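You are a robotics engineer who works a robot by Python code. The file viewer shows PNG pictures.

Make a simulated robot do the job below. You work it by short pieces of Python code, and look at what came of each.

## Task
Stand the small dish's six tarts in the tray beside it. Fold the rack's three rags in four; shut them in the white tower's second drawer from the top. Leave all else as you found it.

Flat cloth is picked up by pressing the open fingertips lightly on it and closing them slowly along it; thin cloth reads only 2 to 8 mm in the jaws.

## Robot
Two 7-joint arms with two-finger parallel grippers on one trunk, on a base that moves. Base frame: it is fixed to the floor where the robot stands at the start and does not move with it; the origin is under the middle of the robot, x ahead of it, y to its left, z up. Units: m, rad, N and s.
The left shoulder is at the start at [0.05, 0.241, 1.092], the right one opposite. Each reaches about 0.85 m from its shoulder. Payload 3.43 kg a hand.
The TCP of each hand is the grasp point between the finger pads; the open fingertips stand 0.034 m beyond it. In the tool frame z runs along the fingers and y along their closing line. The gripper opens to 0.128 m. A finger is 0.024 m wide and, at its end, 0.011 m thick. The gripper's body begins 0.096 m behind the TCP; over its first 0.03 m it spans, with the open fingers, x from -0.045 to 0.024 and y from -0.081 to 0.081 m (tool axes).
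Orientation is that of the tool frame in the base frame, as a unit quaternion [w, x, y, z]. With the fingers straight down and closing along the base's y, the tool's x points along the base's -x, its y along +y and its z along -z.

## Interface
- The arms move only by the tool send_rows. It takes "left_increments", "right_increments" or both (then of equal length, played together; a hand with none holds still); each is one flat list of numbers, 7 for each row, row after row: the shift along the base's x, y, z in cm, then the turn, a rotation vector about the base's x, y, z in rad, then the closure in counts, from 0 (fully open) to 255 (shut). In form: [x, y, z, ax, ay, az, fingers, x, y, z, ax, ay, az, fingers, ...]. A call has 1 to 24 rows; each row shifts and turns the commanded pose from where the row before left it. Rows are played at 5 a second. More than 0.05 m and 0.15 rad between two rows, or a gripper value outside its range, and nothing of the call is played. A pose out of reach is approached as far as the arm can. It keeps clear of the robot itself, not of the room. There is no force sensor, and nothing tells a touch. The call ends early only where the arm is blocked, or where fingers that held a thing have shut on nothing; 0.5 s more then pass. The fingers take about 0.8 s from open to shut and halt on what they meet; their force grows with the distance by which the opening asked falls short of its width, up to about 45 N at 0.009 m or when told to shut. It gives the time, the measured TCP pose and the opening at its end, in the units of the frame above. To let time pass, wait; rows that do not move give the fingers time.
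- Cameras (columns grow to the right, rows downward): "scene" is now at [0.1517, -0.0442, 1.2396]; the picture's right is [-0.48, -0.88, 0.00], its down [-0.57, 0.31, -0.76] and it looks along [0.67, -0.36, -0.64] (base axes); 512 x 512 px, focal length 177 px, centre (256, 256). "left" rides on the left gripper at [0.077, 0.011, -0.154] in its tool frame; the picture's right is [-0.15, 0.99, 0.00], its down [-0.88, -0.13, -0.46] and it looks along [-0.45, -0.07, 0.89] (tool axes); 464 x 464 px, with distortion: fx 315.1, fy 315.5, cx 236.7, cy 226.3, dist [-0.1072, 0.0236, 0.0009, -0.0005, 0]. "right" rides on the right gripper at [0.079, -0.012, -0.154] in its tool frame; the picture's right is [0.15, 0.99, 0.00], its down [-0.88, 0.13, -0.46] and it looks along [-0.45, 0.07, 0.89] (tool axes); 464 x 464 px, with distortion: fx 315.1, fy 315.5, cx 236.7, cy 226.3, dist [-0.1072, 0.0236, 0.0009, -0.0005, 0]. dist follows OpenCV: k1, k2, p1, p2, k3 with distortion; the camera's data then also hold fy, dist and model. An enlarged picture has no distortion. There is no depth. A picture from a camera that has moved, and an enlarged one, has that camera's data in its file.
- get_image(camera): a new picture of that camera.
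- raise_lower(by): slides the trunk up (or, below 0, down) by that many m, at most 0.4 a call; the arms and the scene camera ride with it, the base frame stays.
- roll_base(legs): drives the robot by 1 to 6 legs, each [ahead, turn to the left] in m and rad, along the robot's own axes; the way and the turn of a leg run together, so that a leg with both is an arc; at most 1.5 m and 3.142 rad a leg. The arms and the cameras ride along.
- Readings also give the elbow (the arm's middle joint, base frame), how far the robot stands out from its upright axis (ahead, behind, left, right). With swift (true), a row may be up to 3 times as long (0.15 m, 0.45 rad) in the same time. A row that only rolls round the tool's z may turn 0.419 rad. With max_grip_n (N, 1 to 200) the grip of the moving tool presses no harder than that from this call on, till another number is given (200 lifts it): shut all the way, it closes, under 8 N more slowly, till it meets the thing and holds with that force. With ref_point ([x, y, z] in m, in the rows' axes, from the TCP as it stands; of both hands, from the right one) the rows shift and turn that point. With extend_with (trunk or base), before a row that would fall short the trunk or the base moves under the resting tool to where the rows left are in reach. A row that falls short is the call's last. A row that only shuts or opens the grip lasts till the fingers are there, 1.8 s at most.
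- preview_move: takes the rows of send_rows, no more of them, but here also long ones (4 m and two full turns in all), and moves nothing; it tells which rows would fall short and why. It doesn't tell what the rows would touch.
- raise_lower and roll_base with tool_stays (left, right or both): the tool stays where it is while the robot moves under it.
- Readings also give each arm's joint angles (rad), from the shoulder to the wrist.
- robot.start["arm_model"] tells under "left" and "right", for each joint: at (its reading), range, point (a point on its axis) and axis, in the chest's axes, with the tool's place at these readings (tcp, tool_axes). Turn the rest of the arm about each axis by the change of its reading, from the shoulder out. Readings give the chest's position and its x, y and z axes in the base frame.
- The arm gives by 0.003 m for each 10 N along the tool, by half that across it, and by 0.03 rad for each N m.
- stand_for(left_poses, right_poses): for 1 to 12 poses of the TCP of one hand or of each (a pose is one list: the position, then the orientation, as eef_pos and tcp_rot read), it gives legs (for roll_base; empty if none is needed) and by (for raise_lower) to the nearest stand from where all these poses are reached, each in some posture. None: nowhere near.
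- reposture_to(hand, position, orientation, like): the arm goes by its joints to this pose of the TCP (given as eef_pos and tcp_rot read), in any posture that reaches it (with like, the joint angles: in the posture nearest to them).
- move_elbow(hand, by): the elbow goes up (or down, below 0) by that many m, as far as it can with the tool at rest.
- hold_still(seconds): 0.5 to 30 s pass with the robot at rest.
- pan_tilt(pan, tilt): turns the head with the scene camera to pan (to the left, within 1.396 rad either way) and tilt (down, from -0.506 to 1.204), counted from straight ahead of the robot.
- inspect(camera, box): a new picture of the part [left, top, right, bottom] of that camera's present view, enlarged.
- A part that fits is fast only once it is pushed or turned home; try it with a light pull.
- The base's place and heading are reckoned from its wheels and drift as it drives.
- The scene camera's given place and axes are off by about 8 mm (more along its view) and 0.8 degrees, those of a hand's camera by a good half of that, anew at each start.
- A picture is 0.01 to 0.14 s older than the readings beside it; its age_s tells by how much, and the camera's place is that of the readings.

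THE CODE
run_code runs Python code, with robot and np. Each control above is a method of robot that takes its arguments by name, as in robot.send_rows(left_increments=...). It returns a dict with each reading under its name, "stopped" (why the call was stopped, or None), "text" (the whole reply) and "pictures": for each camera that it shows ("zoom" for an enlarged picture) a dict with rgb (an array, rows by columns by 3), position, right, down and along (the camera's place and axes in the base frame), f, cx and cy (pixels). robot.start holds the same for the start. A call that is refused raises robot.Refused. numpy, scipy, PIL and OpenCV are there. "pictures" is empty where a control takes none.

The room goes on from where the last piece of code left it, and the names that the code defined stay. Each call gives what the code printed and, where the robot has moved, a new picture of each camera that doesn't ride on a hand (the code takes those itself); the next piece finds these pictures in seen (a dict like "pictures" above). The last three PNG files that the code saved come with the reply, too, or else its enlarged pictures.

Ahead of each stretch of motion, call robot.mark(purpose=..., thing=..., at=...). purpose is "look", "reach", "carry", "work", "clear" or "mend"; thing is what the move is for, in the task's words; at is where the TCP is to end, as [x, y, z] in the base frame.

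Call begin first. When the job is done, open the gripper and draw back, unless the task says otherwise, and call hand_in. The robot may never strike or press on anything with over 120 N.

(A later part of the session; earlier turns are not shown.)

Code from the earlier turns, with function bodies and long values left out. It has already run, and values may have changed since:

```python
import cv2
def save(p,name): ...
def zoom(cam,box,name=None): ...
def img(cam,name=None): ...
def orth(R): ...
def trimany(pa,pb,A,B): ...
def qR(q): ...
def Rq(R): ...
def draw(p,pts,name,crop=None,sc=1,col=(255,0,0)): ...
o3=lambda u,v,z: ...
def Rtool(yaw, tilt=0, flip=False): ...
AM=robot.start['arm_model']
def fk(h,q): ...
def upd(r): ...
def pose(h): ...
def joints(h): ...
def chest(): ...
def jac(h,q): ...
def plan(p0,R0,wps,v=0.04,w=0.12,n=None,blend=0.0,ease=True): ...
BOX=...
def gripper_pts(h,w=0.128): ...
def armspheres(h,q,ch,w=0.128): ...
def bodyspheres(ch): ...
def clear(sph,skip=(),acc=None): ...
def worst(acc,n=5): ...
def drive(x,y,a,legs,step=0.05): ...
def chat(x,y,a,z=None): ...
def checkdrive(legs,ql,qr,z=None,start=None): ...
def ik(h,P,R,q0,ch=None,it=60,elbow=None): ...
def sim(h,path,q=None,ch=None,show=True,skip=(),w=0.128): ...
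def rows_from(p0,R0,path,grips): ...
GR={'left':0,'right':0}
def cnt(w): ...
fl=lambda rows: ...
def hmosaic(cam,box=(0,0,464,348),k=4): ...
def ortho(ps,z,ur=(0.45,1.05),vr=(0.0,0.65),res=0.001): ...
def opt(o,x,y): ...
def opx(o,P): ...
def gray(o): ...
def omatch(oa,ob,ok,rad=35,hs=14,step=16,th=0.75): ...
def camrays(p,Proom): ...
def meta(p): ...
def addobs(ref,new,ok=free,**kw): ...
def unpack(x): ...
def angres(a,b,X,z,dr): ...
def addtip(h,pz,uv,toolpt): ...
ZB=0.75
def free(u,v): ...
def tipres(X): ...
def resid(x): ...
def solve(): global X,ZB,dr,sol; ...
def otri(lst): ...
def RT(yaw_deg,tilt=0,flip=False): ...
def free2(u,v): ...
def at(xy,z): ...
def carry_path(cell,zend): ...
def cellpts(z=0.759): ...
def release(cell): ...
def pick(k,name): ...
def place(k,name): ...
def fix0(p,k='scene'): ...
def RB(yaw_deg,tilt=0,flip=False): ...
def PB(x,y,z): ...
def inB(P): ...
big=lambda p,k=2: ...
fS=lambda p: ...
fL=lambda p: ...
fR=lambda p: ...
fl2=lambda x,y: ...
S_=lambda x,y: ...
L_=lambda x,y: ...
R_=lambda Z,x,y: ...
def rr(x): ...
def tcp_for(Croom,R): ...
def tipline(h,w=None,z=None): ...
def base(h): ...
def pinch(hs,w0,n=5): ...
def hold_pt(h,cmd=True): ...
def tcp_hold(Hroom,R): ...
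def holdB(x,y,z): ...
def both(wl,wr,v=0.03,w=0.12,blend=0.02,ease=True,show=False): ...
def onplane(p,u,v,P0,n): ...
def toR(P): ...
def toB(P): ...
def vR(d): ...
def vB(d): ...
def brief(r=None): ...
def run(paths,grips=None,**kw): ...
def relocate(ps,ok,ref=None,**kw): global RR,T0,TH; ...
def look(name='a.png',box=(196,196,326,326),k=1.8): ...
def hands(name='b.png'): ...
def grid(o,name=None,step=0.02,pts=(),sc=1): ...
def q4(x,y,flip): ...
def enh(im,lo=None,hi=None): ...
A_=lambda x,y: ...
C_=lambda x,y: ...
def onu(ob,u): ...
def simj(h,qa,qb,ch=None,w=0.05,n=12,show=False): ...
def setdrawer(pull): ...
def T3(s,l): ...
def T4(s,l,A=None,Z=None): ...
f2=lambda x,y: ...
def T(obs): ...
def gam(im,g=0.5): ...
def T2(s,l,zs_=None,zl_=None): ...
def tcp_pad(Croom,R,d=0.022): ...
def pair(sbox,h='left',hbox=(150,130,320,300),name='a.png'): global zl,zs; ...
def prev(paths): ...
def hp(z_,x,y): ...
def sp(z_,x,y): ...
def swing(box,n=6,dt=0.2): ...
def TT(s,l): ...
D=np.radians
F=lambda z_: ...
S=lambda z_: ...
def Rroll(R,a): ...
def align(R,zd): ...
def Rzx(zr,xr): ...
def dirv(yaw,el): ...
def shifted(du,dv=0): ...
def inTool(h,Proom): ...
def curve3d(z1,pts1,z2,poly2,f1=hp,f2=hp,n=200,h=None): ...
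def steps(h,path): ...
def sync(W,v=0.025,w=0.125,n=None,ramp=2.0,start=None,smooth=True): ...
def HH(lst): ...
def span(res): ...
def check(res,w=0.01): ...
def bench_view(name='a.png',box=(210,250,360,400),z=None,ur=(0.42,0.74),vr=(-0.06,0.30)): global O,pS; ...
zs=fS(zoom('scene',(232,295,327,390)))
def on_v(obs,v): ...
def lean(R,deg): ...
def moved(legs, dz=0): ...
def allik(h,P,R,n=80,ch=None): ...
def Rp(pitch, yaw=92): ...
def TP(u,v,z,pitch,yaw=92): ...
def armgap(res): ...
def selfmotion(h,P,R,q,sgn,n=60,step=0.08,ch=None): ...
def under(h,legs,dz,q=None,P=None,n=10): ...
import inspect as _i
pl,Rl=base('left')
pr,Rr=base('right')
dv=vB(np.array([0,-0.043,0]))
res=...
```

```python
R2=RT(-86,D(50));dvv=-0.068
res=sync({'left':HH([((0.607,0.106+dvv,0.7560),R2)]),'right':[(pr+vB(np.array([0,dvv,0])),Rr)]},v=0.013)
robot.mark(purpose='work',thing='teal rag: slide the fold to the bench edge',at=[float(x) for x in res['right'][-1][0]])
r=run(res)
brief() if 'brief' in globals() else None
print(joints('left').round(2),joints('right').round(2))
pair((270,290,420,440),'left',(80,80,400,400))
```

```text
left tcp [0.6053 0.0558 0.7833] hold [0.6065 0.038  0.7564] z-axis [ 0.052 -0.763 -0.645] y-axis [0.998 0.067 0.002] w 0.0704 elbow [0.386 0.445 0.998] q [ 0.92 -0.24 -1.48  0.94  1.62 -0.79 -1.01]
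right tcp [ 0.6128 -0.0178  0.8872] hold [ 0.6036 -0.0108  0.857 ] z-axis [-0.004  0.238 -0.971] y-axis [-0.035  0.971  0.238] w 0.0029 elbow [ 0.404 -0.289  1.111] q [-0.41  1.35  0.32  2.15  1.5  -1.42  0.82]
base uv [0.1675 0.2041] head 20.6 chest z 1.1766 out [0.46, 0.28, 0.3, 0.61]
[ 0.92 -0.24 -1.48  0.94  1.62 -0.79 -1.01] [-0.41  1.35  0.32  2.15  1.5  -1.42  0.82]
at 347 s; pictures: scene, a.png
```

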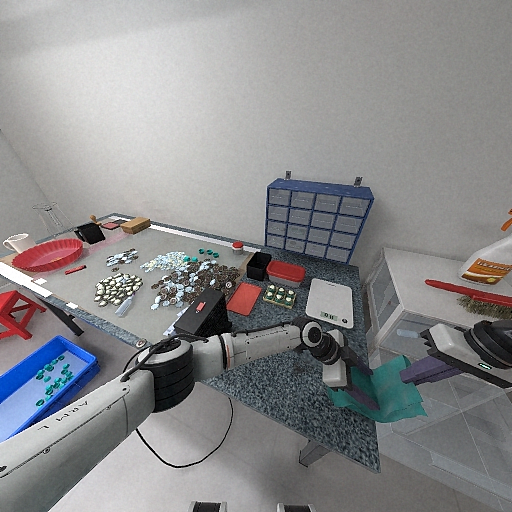

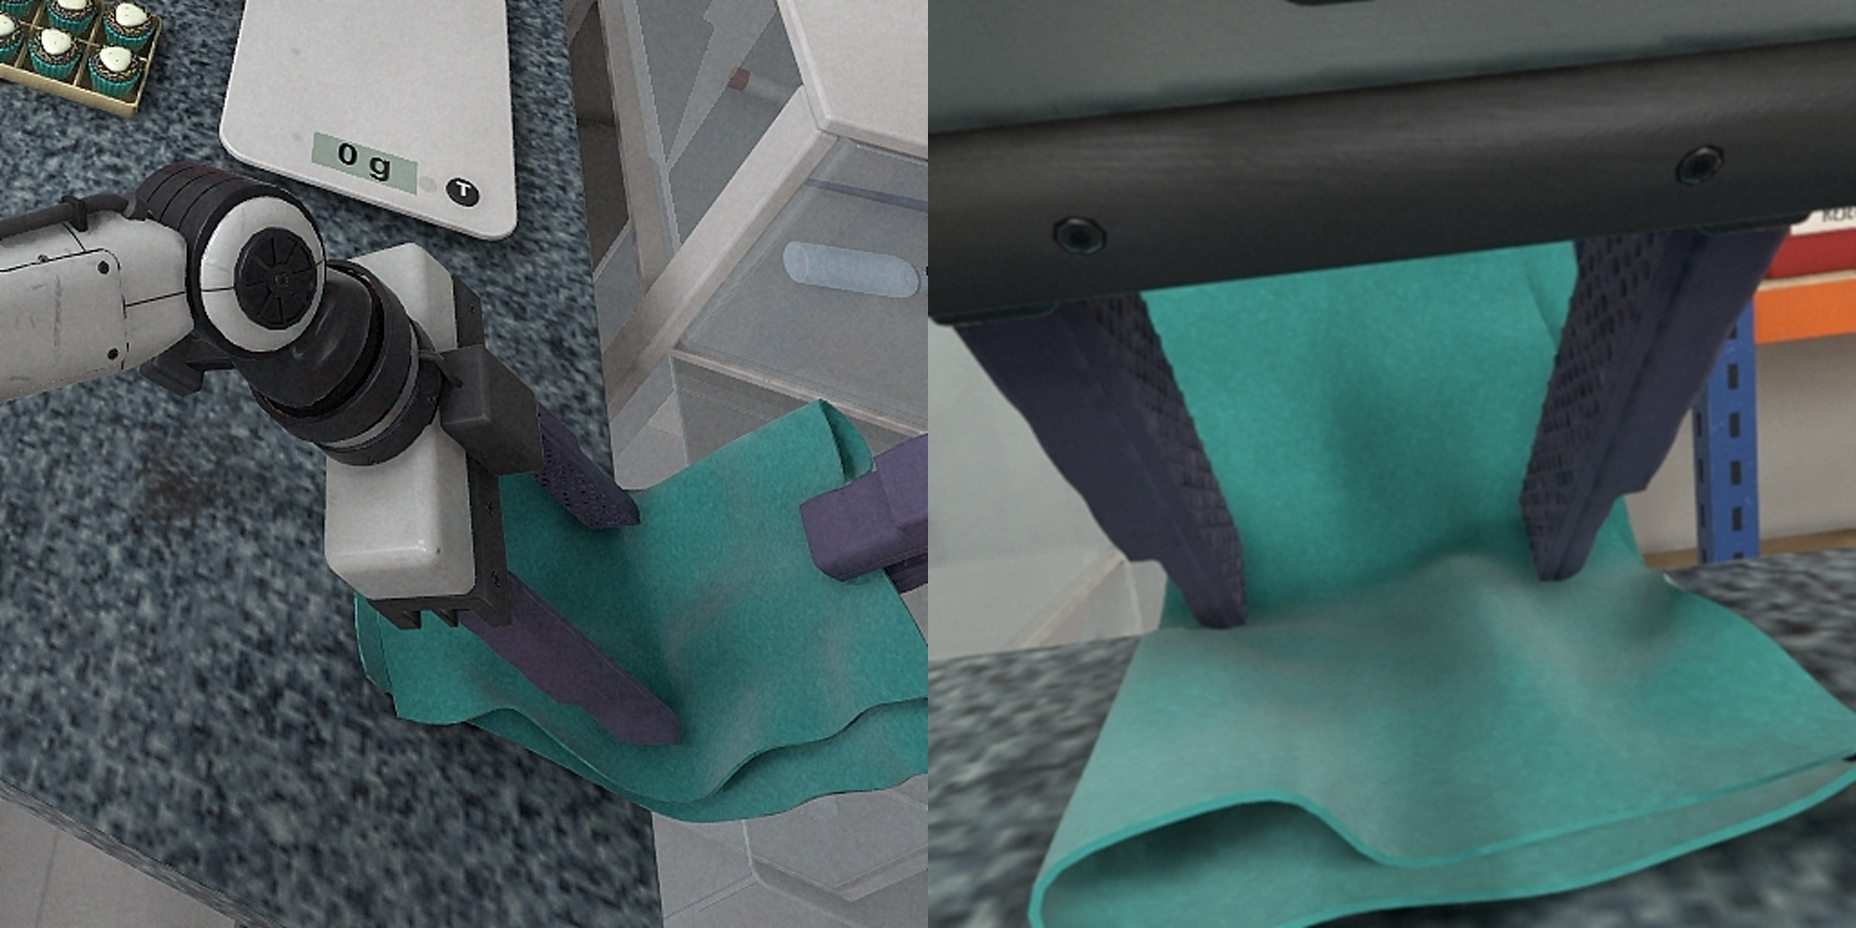

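```python
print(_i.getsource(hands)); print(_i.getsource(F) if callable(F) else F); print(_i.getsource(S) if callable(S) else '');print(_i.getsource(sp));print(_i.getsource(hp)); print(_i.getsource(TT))
pl_=fL(img('left'));pr_=fR(img('right'))
O1=ortho([pl_],ZB+0.004,ur=(0.50,0.70),vr=(-0.02,0.18),res=0.00025)
O2=ortho([zs],ZB+0.004,ur=(0.50,0.70),vr=(-0.02,0.18),res=0.00025)
save(np.hstack([grid(O1),grid(O2)]),'a.png')
save(np.hstack([big(pl_,2)[::-1,::-1],big(pr_,2)[::-1,::-1]]),'b.png')
```

```text
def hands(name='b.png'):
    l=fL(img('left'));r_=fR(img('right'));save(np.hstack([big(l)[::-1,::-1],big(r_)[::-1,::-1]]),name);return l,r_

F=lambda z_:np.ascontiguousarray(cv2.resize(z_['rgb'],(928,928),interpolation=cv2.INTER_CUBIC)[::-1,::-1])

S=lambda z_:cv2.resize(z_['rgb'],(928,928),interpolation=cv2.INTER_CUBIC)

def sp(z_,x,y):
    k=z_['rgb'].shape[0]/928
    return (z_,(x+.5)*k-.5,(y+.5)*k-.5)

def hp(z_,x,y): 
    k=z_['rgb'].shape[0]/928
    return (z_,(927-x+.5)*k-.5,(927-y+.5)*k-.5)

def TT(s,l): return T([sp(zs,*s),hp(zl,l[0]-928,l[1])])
at 347 s; pictures: a.png, b.png
```

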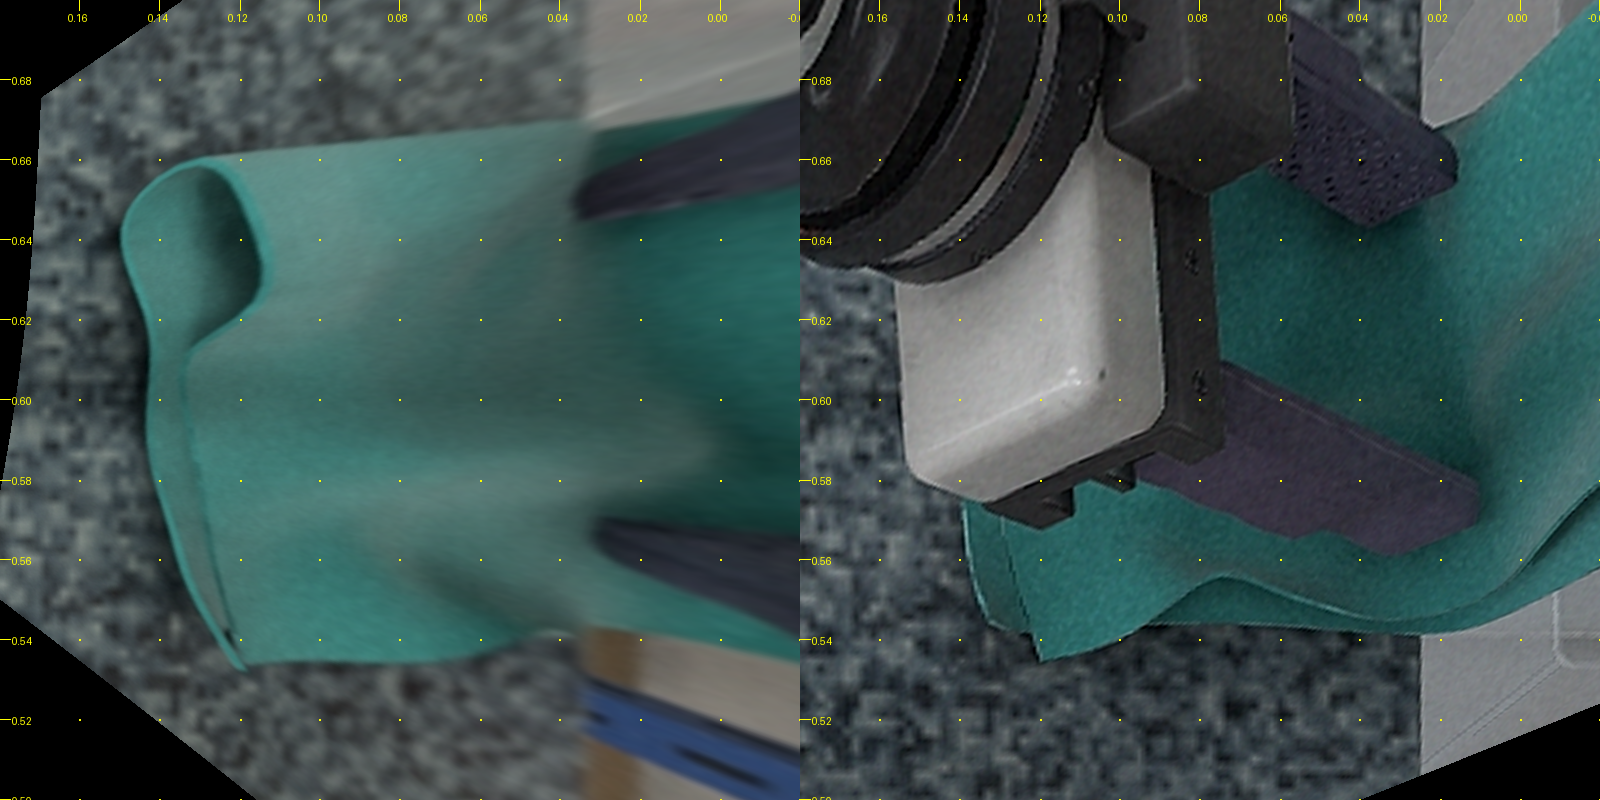

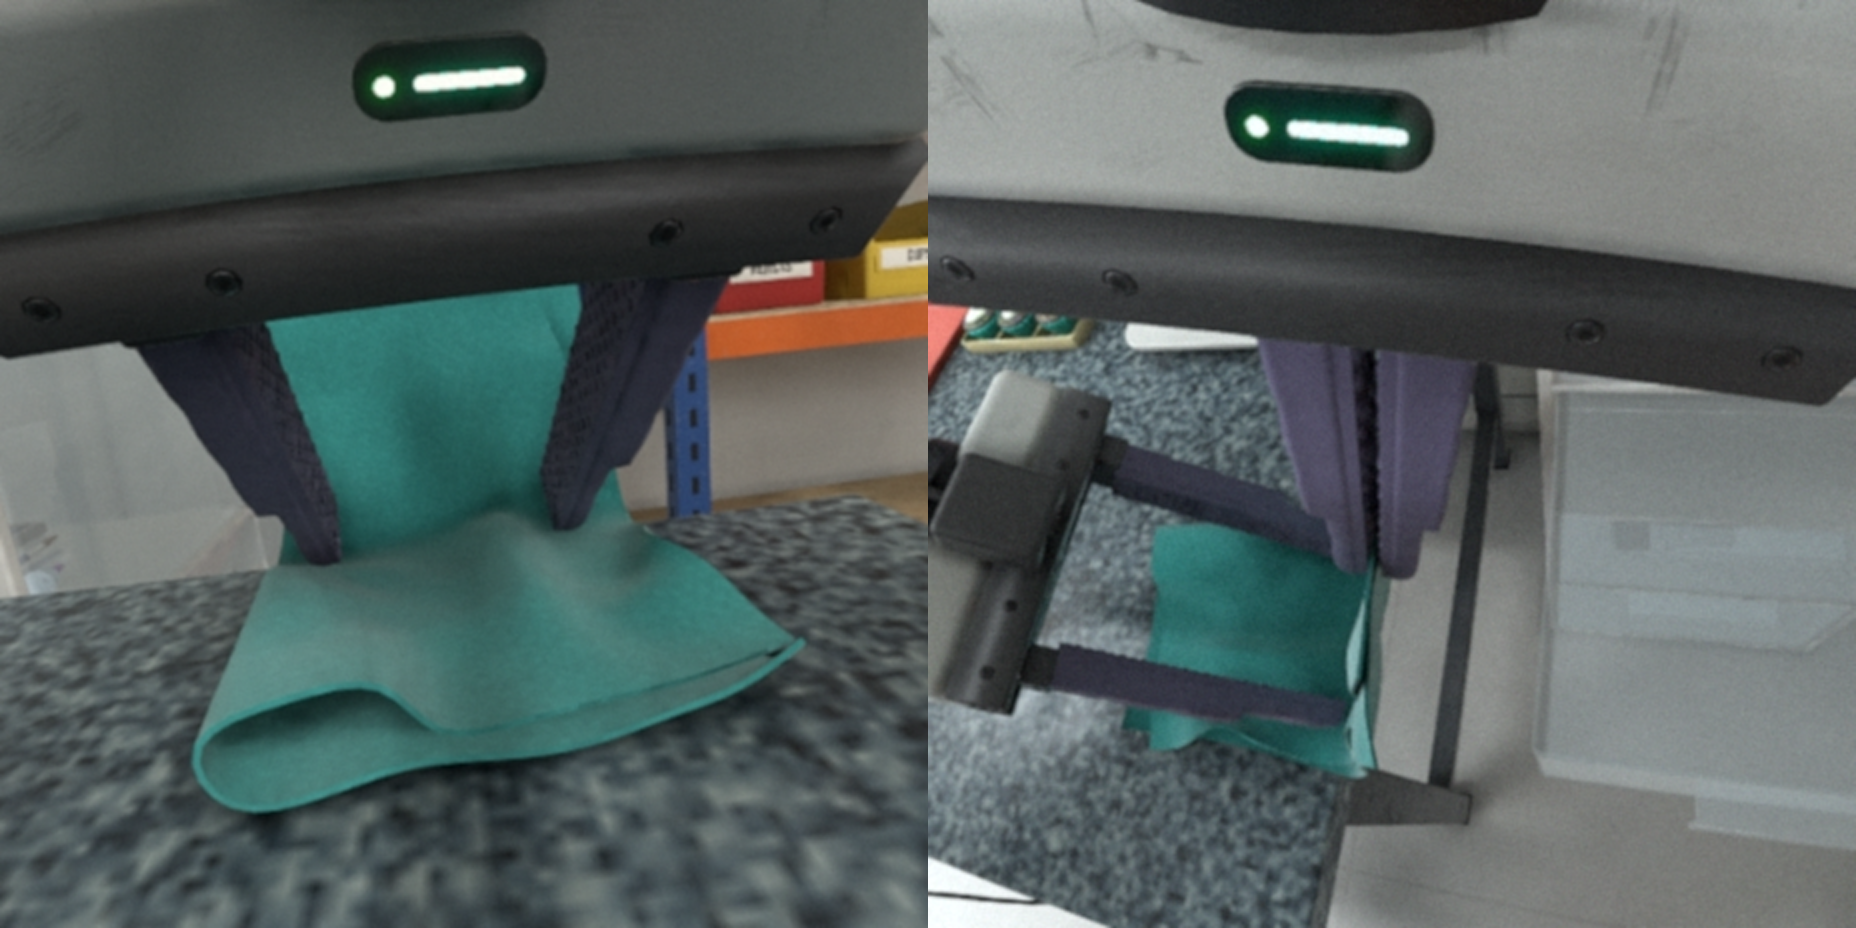

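```python
R2=RT(-86,D(50))
WL=HH([((0.607,0.039,0.763),R2),((0.607,0.040,0.764),R2),((0.603,0.085,0.80),RT(-84,D(46))),((0.55,0.22,0.86),RT(-78,D(40))),((0.47,0.33,0.90),RT(-70,D(35)))])
A=TP(0.612,-0.016,0.857,-75,92);Bq=TP(0.612,-0.048,0.867,-70,92)
WR=[A,Bq,Bq,Bq,Bq]
res=sync({'left':WL,'right':WR},v=0.022)
print(len(res['left']))
for h in res: sim(h,res[h],show=False,w=0.07)
prev(res)
```

```text
19
left err 0.0 q [ 1.28  0.81 -1.46  2.27  1.45 -1.02 -0.16] elb [0.262 0.723 1.113] [('bench', 'l.finger', 0.012), ('leg', 'l.finger', 0.044), ('heater', 'l.cam', 0.057), ('bench', 'l.cam', 0.058), ('heater', 'l.fore', 0.063)]
right err 0.0 q [-0.52  1.12  0.62  2.07  1.55 -1.6   0.58] elb [ 0.359 -0.286  1.061] [('post', 'r.fore', 0.079), ('post', 'r.upper', 0.079), ('shelf', 'r.fore', 0.083), ('shelf', 'r.upper', 0.083), ('bench', 'r.finger', 0.119)]
every row is in reach
at 347 s; pictures: scene
```

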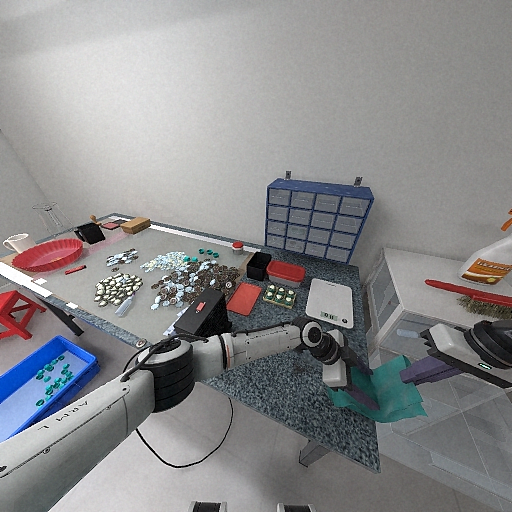

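```python
WL[-1]=HH([((0.465,0.345,0.90),RT(-70,D(35)))])[0]
res=sync({'left':WL,'right':WR},v=0.024)
sim('left',res['left'],show=False,w=0.07)
robot.mark(purpose='work',thing='teal rag: draw the fold over the bench edge',at=[float(x) for x in res['right'][-1][0]])
r=run(res)
brief()
pair((280,290,440,450),'left',(80,80,400,400))
O2=ortho([zs],ZB+0.004,ur=(0.50,0.70),vr=(-0.02,0.18),res=0.00025);O1=ortho([fR(img('right'))],ZB+0.004,ur=(0.50,0.70),vr=(-0.02,0.18),res=0.00025)
save(np.hstack([grid(O2),grid(O1)]),'b.png')
```

```text
left err 0.0 q [ 1.27  0.87 -1.45  2.28  1.48 -1.01 -0.22] elb [0.246 0.73  1.116] [('bench', 'l.finger', 0.012), ('leg', 'l.finger', 0.044), ('heater', 'l.cam', 0.054), ('bench', 'l.cam', 0.058), ('heater', 'l.fore', 0.063)]
left tcp [0.461  0.3545 0.931 ] hold [0.4647 0.3447 0.9004] z-axis [ 0.201 -0.537 -0.819] y-axis [0.938 0.346 0.003] w 0.0704 elbow [0.246 0.731 1.116] q [ 1.28  0.87 -1.46  2.29  1.48 -1.01 -0.21]
right tcp [ 0.613  -0.0592  0.8992] hold [ 0.6037 -0.049   0.87  ] z-axis [-0.008  0.339 -0.941] y-axis [-0.031  0.94   0.339] w 0.0029 elbow [ 0.36  -0.285  1.06 ] q [-0.52  1.12  0.62  2.08  1.54 -1.61  0.59]
base uv [0.1675 0.2041] head 20.6 chest z 1.1758 out [0.39, 0.28, 0.53, 0.59]
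at 351 s; pictures: scene, a.png, b.png
```

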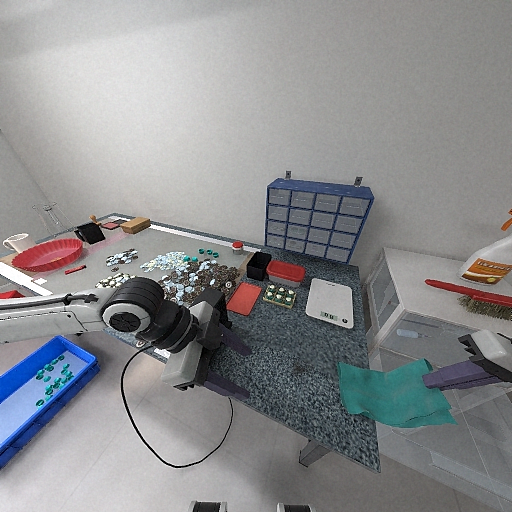

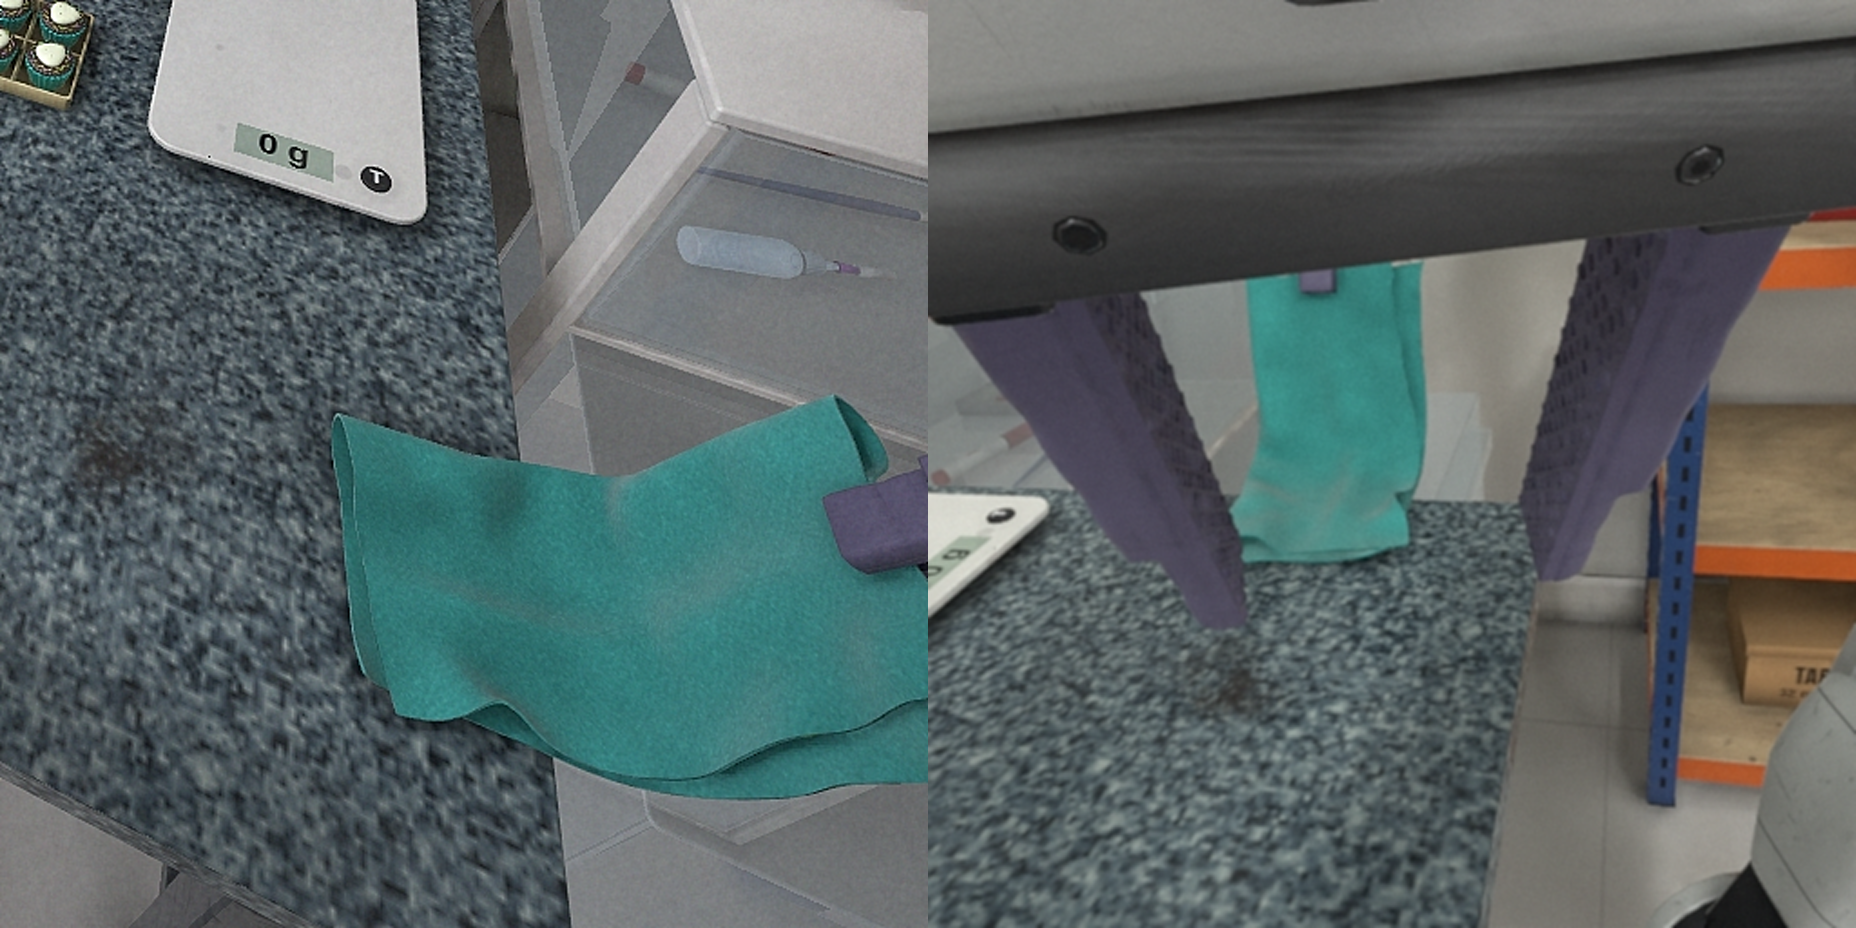

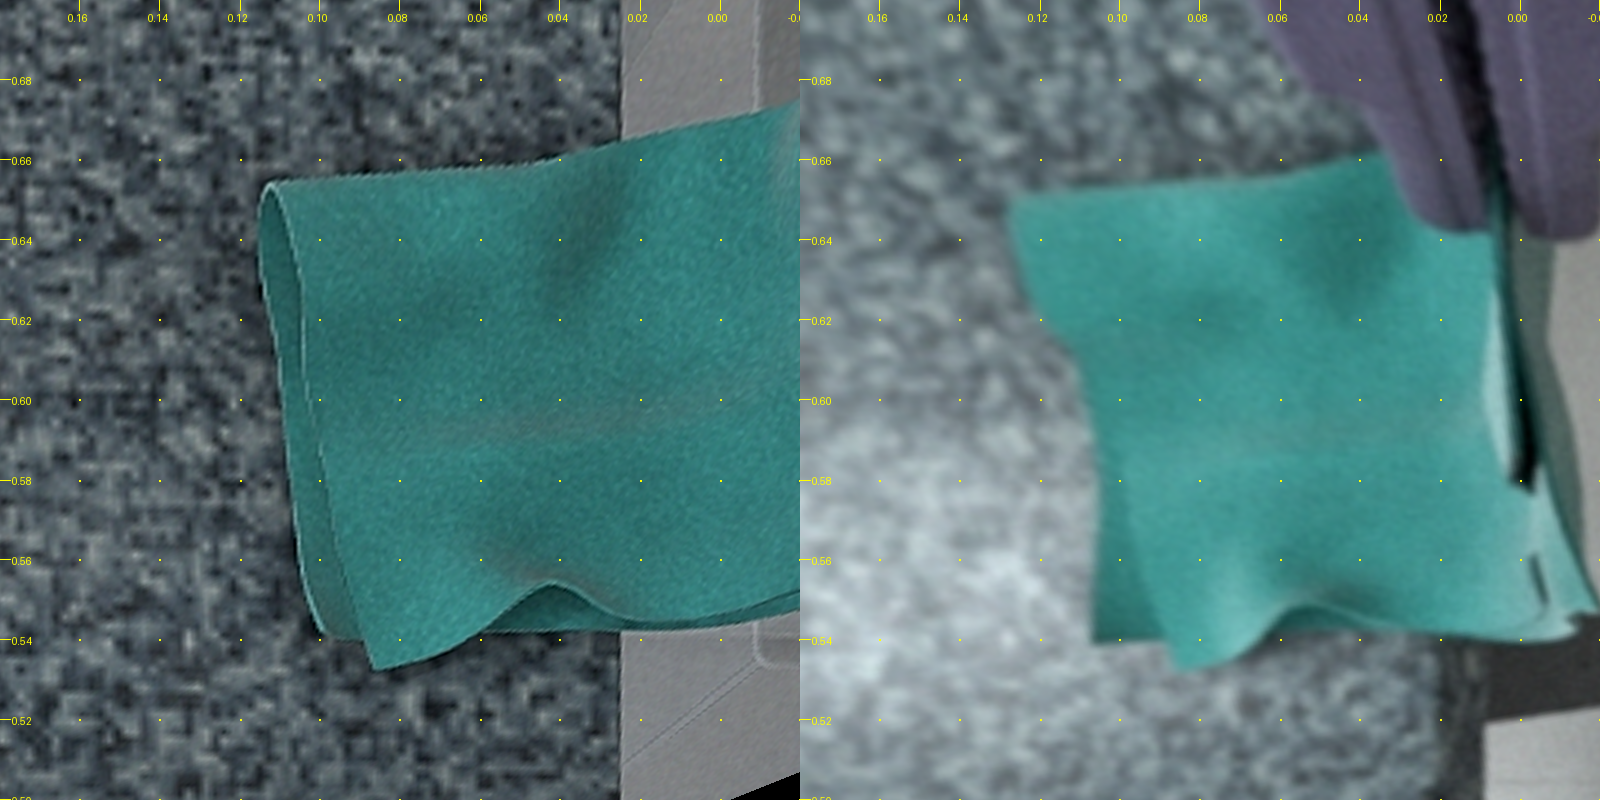

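```python
WR=[TP(0.610,-0.012,0.866,-81,92),TP(0.607,0.025,0.854,-94,93),TP(0.602,0.057,0.830,-109,94),TP(0.599,0.080,0.800,-120,95),TP(0.597,0.093,0.772,-128,96)]
res=sync({'right':WR},v=0.024)
print(len(res['right']))
q=sim('right',res['right'],show=True,w=0.003)
prev(res)
def mind(qa,qb,wa=0.07,wb=0.003,ch=None):
    ch=chest() if ch is None else ch
    A_,ra,na=armspheres('left',qa,ch,wa);B_,rb,nb=armspheres('right',qb,ch,wb)
    Dm=np.linalg.norm(A_[:,None]-B_[None],axis=2)-ra[:,None]-rb[None];i,j=np.unravel_index(Dm.argmin(),Dm.shape);return round(float(Dm[i,j]),3),na[i],nb[j]
print(mind(joints('left'),q))
```

```text
11
0 tcp [ 0.612 -0.053  0.899] elb [ 0.366 -0.287  1.066] wr [ 0.615 -0.128  1.123] [-0.51  1.15  0.59  2.09  1.53 -1.59  0.63] 0.0
1 tcp [ 0.611 -0.035  0.9  ] elb [ 0.39  -0.29   1.094] wr [ 0.613 -0.091  1.129] [-0.46  1.27  0.46  2.15  1.51 -1.54  0.77] 0.0
2 tcp [ 0.61  -0.011  0.899] elb [ 0.441 -0.28   1.201] wr [ 0.611 -0.041  1.133] [-0.37  1.67  0.16  2.2   1.6  -1.24  0.96] 0.0
3 tcp [0.608 0.013 0.893] elb [ 0.495 -0.225  1.278] wr [0.608 0.01  1.129] [-0.64  2.03  0.3   2.21  1.65 -1.04  1.15] 0.0
4 tcp [0.606 0.034 0.885] elb [ 0.535 -0.166  1.303] wr [0.604 0.061 1.119] [-0.8   2.26  0.41  2.2   1.66 -1.01  1.32] 0.0
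5 tcp [0.603 0.054 0.873] elb [ 0.564 -0.105  1.31 ] wr [0.599 0.11  1.102] [-0.93  2.46  0.49  2.15  1.67 -1.03  1.46] 0.0
6 tcp [0.601 0.073 0.858] elb [ 0.589 -0.07   1.278] wr [0.595 0.155 1.079] [-1.11  2.55  0.65  2.07  1.64 -1.2   1.56] 0.0
7 tcp [0.599 0.089 0.84 ] elb [ 0.591 -0.069  1.274] wr [0.59  0.158 1.077] [-1.13  2.55  0.67  2.08  1.62 -1.25  1.58] 0.0494
8 tcp [0.597 0.103 0.82 ] elb [ 0.591 -0.069  1.273] wr [0.586 0.156 1.074] [-1.13  2.55  0.66  2.09  1.6  -1.26  1.58] 0.1011
9 tcp [0.595 0.111 0.804] elb [ 0.591 -0.069  1.273] wr [0.584 0.153 1.071] [-1.13  2.55  0.65  2.1   1.58 -1.27  1.59] 0.1384
10 tcp [0.595 0.114 0.799] elb [ 0.591 -0.069  1.273] wr [0.583 0.152 1.07 ] [-1.13  2.55  0.64  2.1   1.58 -1.27  1.59] 0.1508
right err 0.1508 q [-1.13  2.55  0.64  2.1   1.58 -1.27  1.59] elb [ 0.591 -0.069  1.273] [('bench', 'r.finger', 0.075), ('post', 'r.fore', 0.079), ('post', 'r.upper', 0.079), ('shelf', 'r.fore', 0.082), ('shelf', 'r.upper', 0.082)]
every row is in reach
(0.175, 'l.finger', 'r.body')
at 351 s; pictures: scene
```

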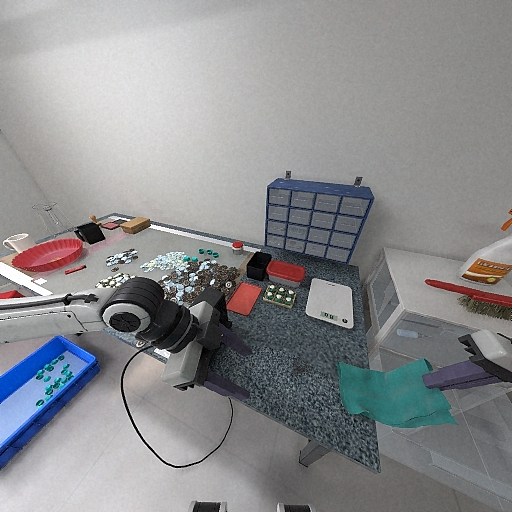

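```python
res=sync({'right':WR[:4]},v=0.022)
prev(res)
robot.mark(purpose='work',thing='teal rag: second fold',at=[float(x) for x in WR[-1][0]])
r=run(res)
brief()
pair((280,290,440,450),'left',(120,120,340,340))
save(big(fR(img('right')),2)[::-1,::-1],'b.png')
```

```text
every row is in reach
right off by mm [1.6 0.9 0.3]
left tcp [0.4613 0.3543 0.9309] hold [0.4649 0.3445 0.9003] z-axis [ 0.198 -0.538 -0.819] y-axis [0.939 0.343 0.001] w 0.0704 elbow [0.246 0.731 1.117] q [ 1.28  0.87 -1.46  2.29  1.47 -1.01 -0.21]
right tcp [0.5991 0.0978 0.8297] hold [0.5915 0.0816 0.8028] z-axis [ 0.045 -0.5   -0.865] y-axis [-0.069  0.862 -0.502] w 0.0029 elbow [ 0.583 -0.083  1.067] q [ 1.13  0.66 -1.51  1.9   1.14 -2.01  1.53]
base uv [0.1675 0.2041] head 20.6 chest z 1.1767 out [0.44, 0.28, 0.53, 0.47]
at 354 s; pictures: scene, a.png, b.png
```

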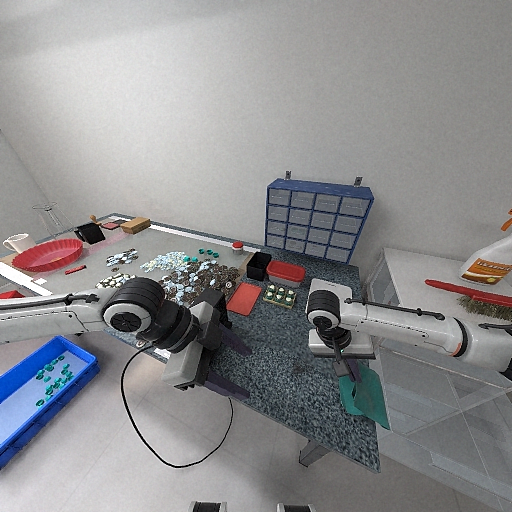

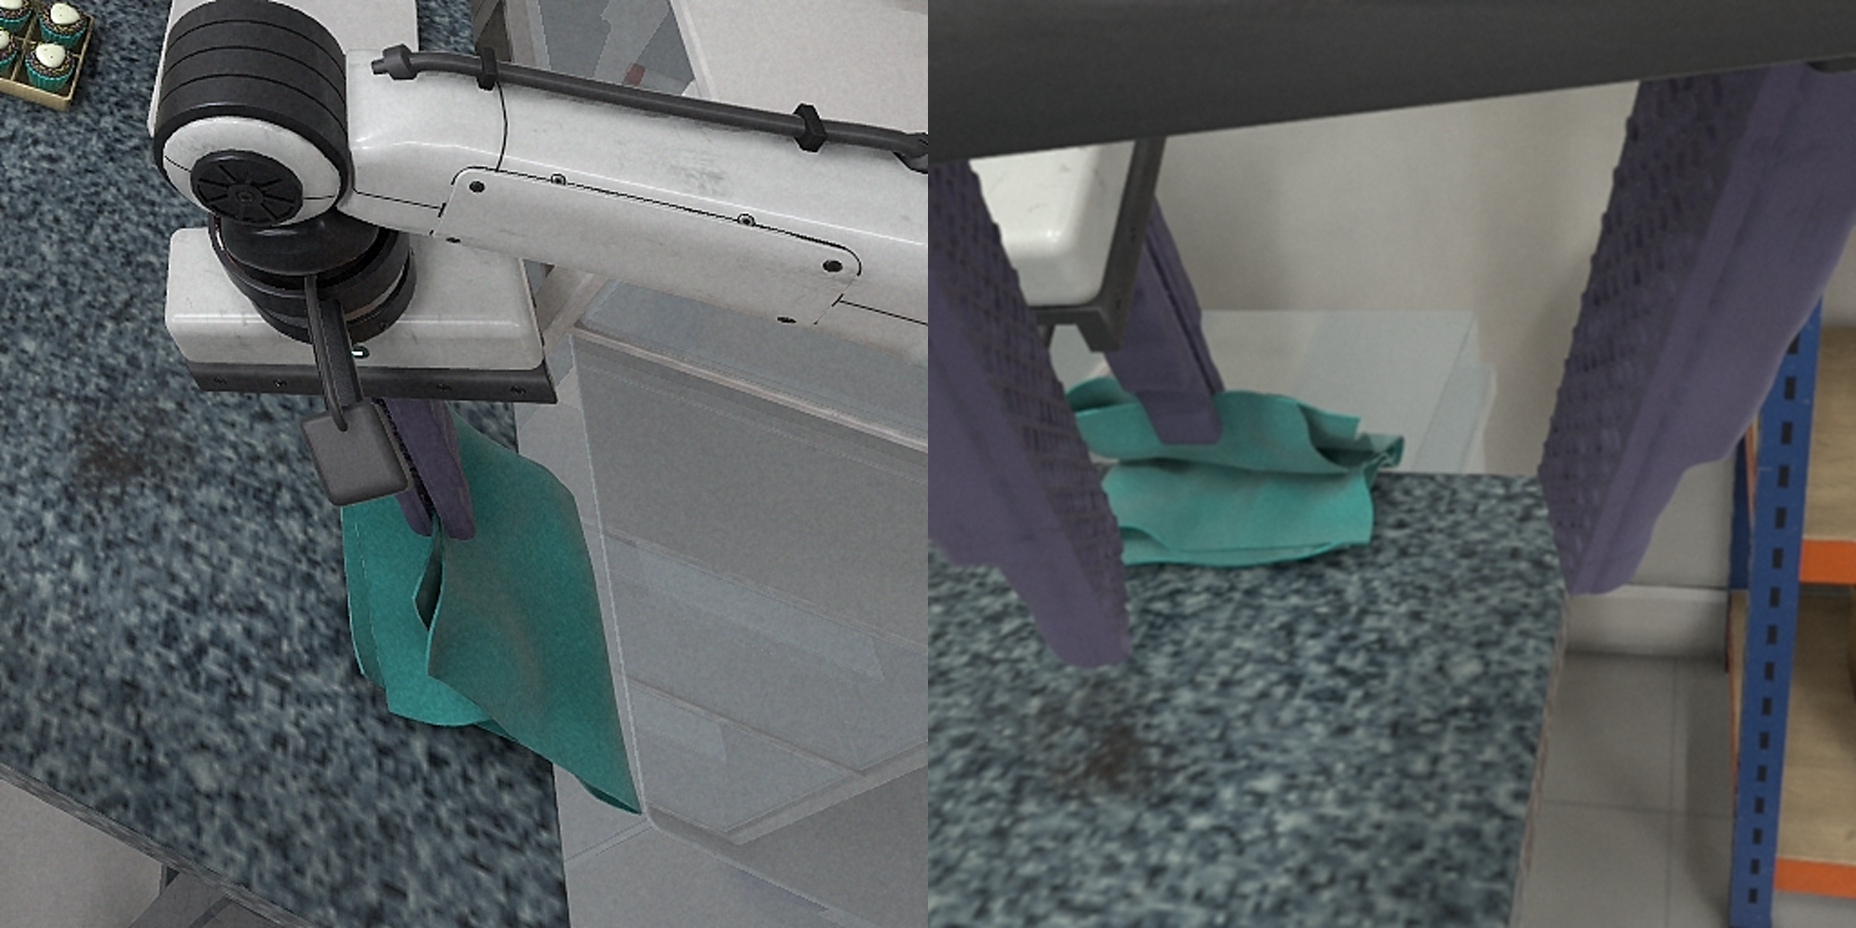

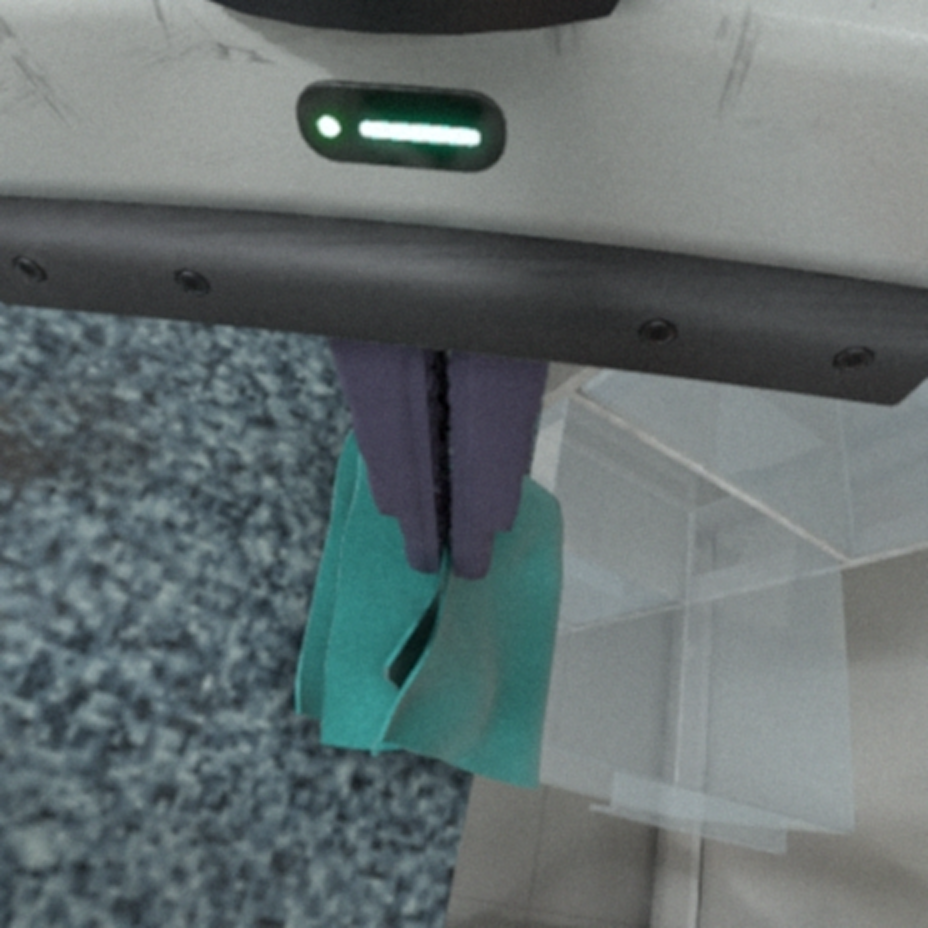

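```python
W2=[TP(0.598,0.096,0.792,-126,96),TP(0.597,0.097,0.771,-130,96)]
res=sync({'right':W2},v=0.014)
prev(res)
print(np.array(AM['right']['range']).round(2).tolist())
sim('right',res['right'],show=False,w=0.003)
```

```text
every row is in reach
[[-1.15, 2.97], [-0.4, 2.57], [-2.57, 2.57], [0.03, 2.51], [-2.86, 2.86], [-2.01, 2.01], [-3.0, 3.0]]
right err 0.0 q [ 1.2   0.45 -1.75  1.69  1.19 -1.99  1.59] elb [ 0.594 -0.017  1.069] [('bench', 'r.finger', 0.017), ('leg', 'r.finger', 0.059), ('bench', 'r.body', 0.072), ('bench', 'r.wrist', 0.121), ('bench', 'r.cam', 0.157)]
at 354 s; pictures: scene
```

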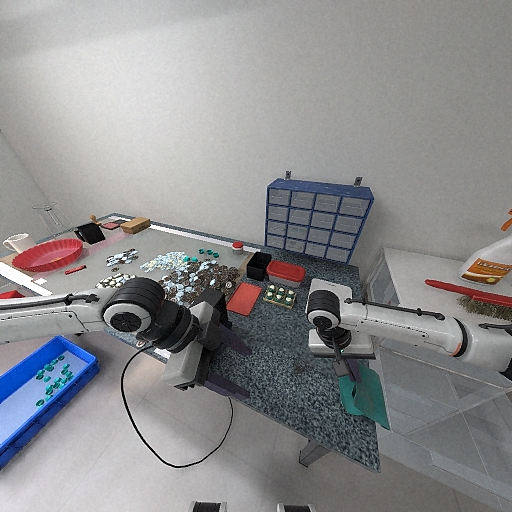

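```python
r=run(res)
brief()
pair((310,330,420,440),'left',(130,140,280,290))
zr=fR(zoom('right',(130,30,330,230)))
O2=ortho([zs],ZB+0.010,ur=(0.50,0.70),vr=(-0.04,0.16),res=0.00022)
save(np.hstack([F(zr),cv2.resize(grid(O2),(928,928))]),'b.png')
```

```text
left tcp [0.4613 0.3542 0.9308] hold [0.4649 0.3445 0.9002] z-axis [ 0.198 -0.538 -0.819] y-axis [0.939 0.343 0.001] w 0.0704 elbow [0.246 0.731 1.117] q [ 1.28  0.87 -1.46  2.29  1.47 -1.01 -0.21]
right tcp [0.5955 0.1193 0.797 ] hold [0.5888 0.0985 0.7732] z-axis [ 0.071 -0.639 -0.766] y-axis [-0.081  0.762 -0.643] w 0.0029 elbow [ 0.596 -0.014  1.074] q [ 1.22  0.44 -1.78  1.68  1.21 -1.97  1.59]
base uv [0.1675 0.2041] head 20.6 chest z 1.1768 out [0.45, 0.28, 0.53, 0.42]
at 356 s; pictures: scene, a.png, b.png
```

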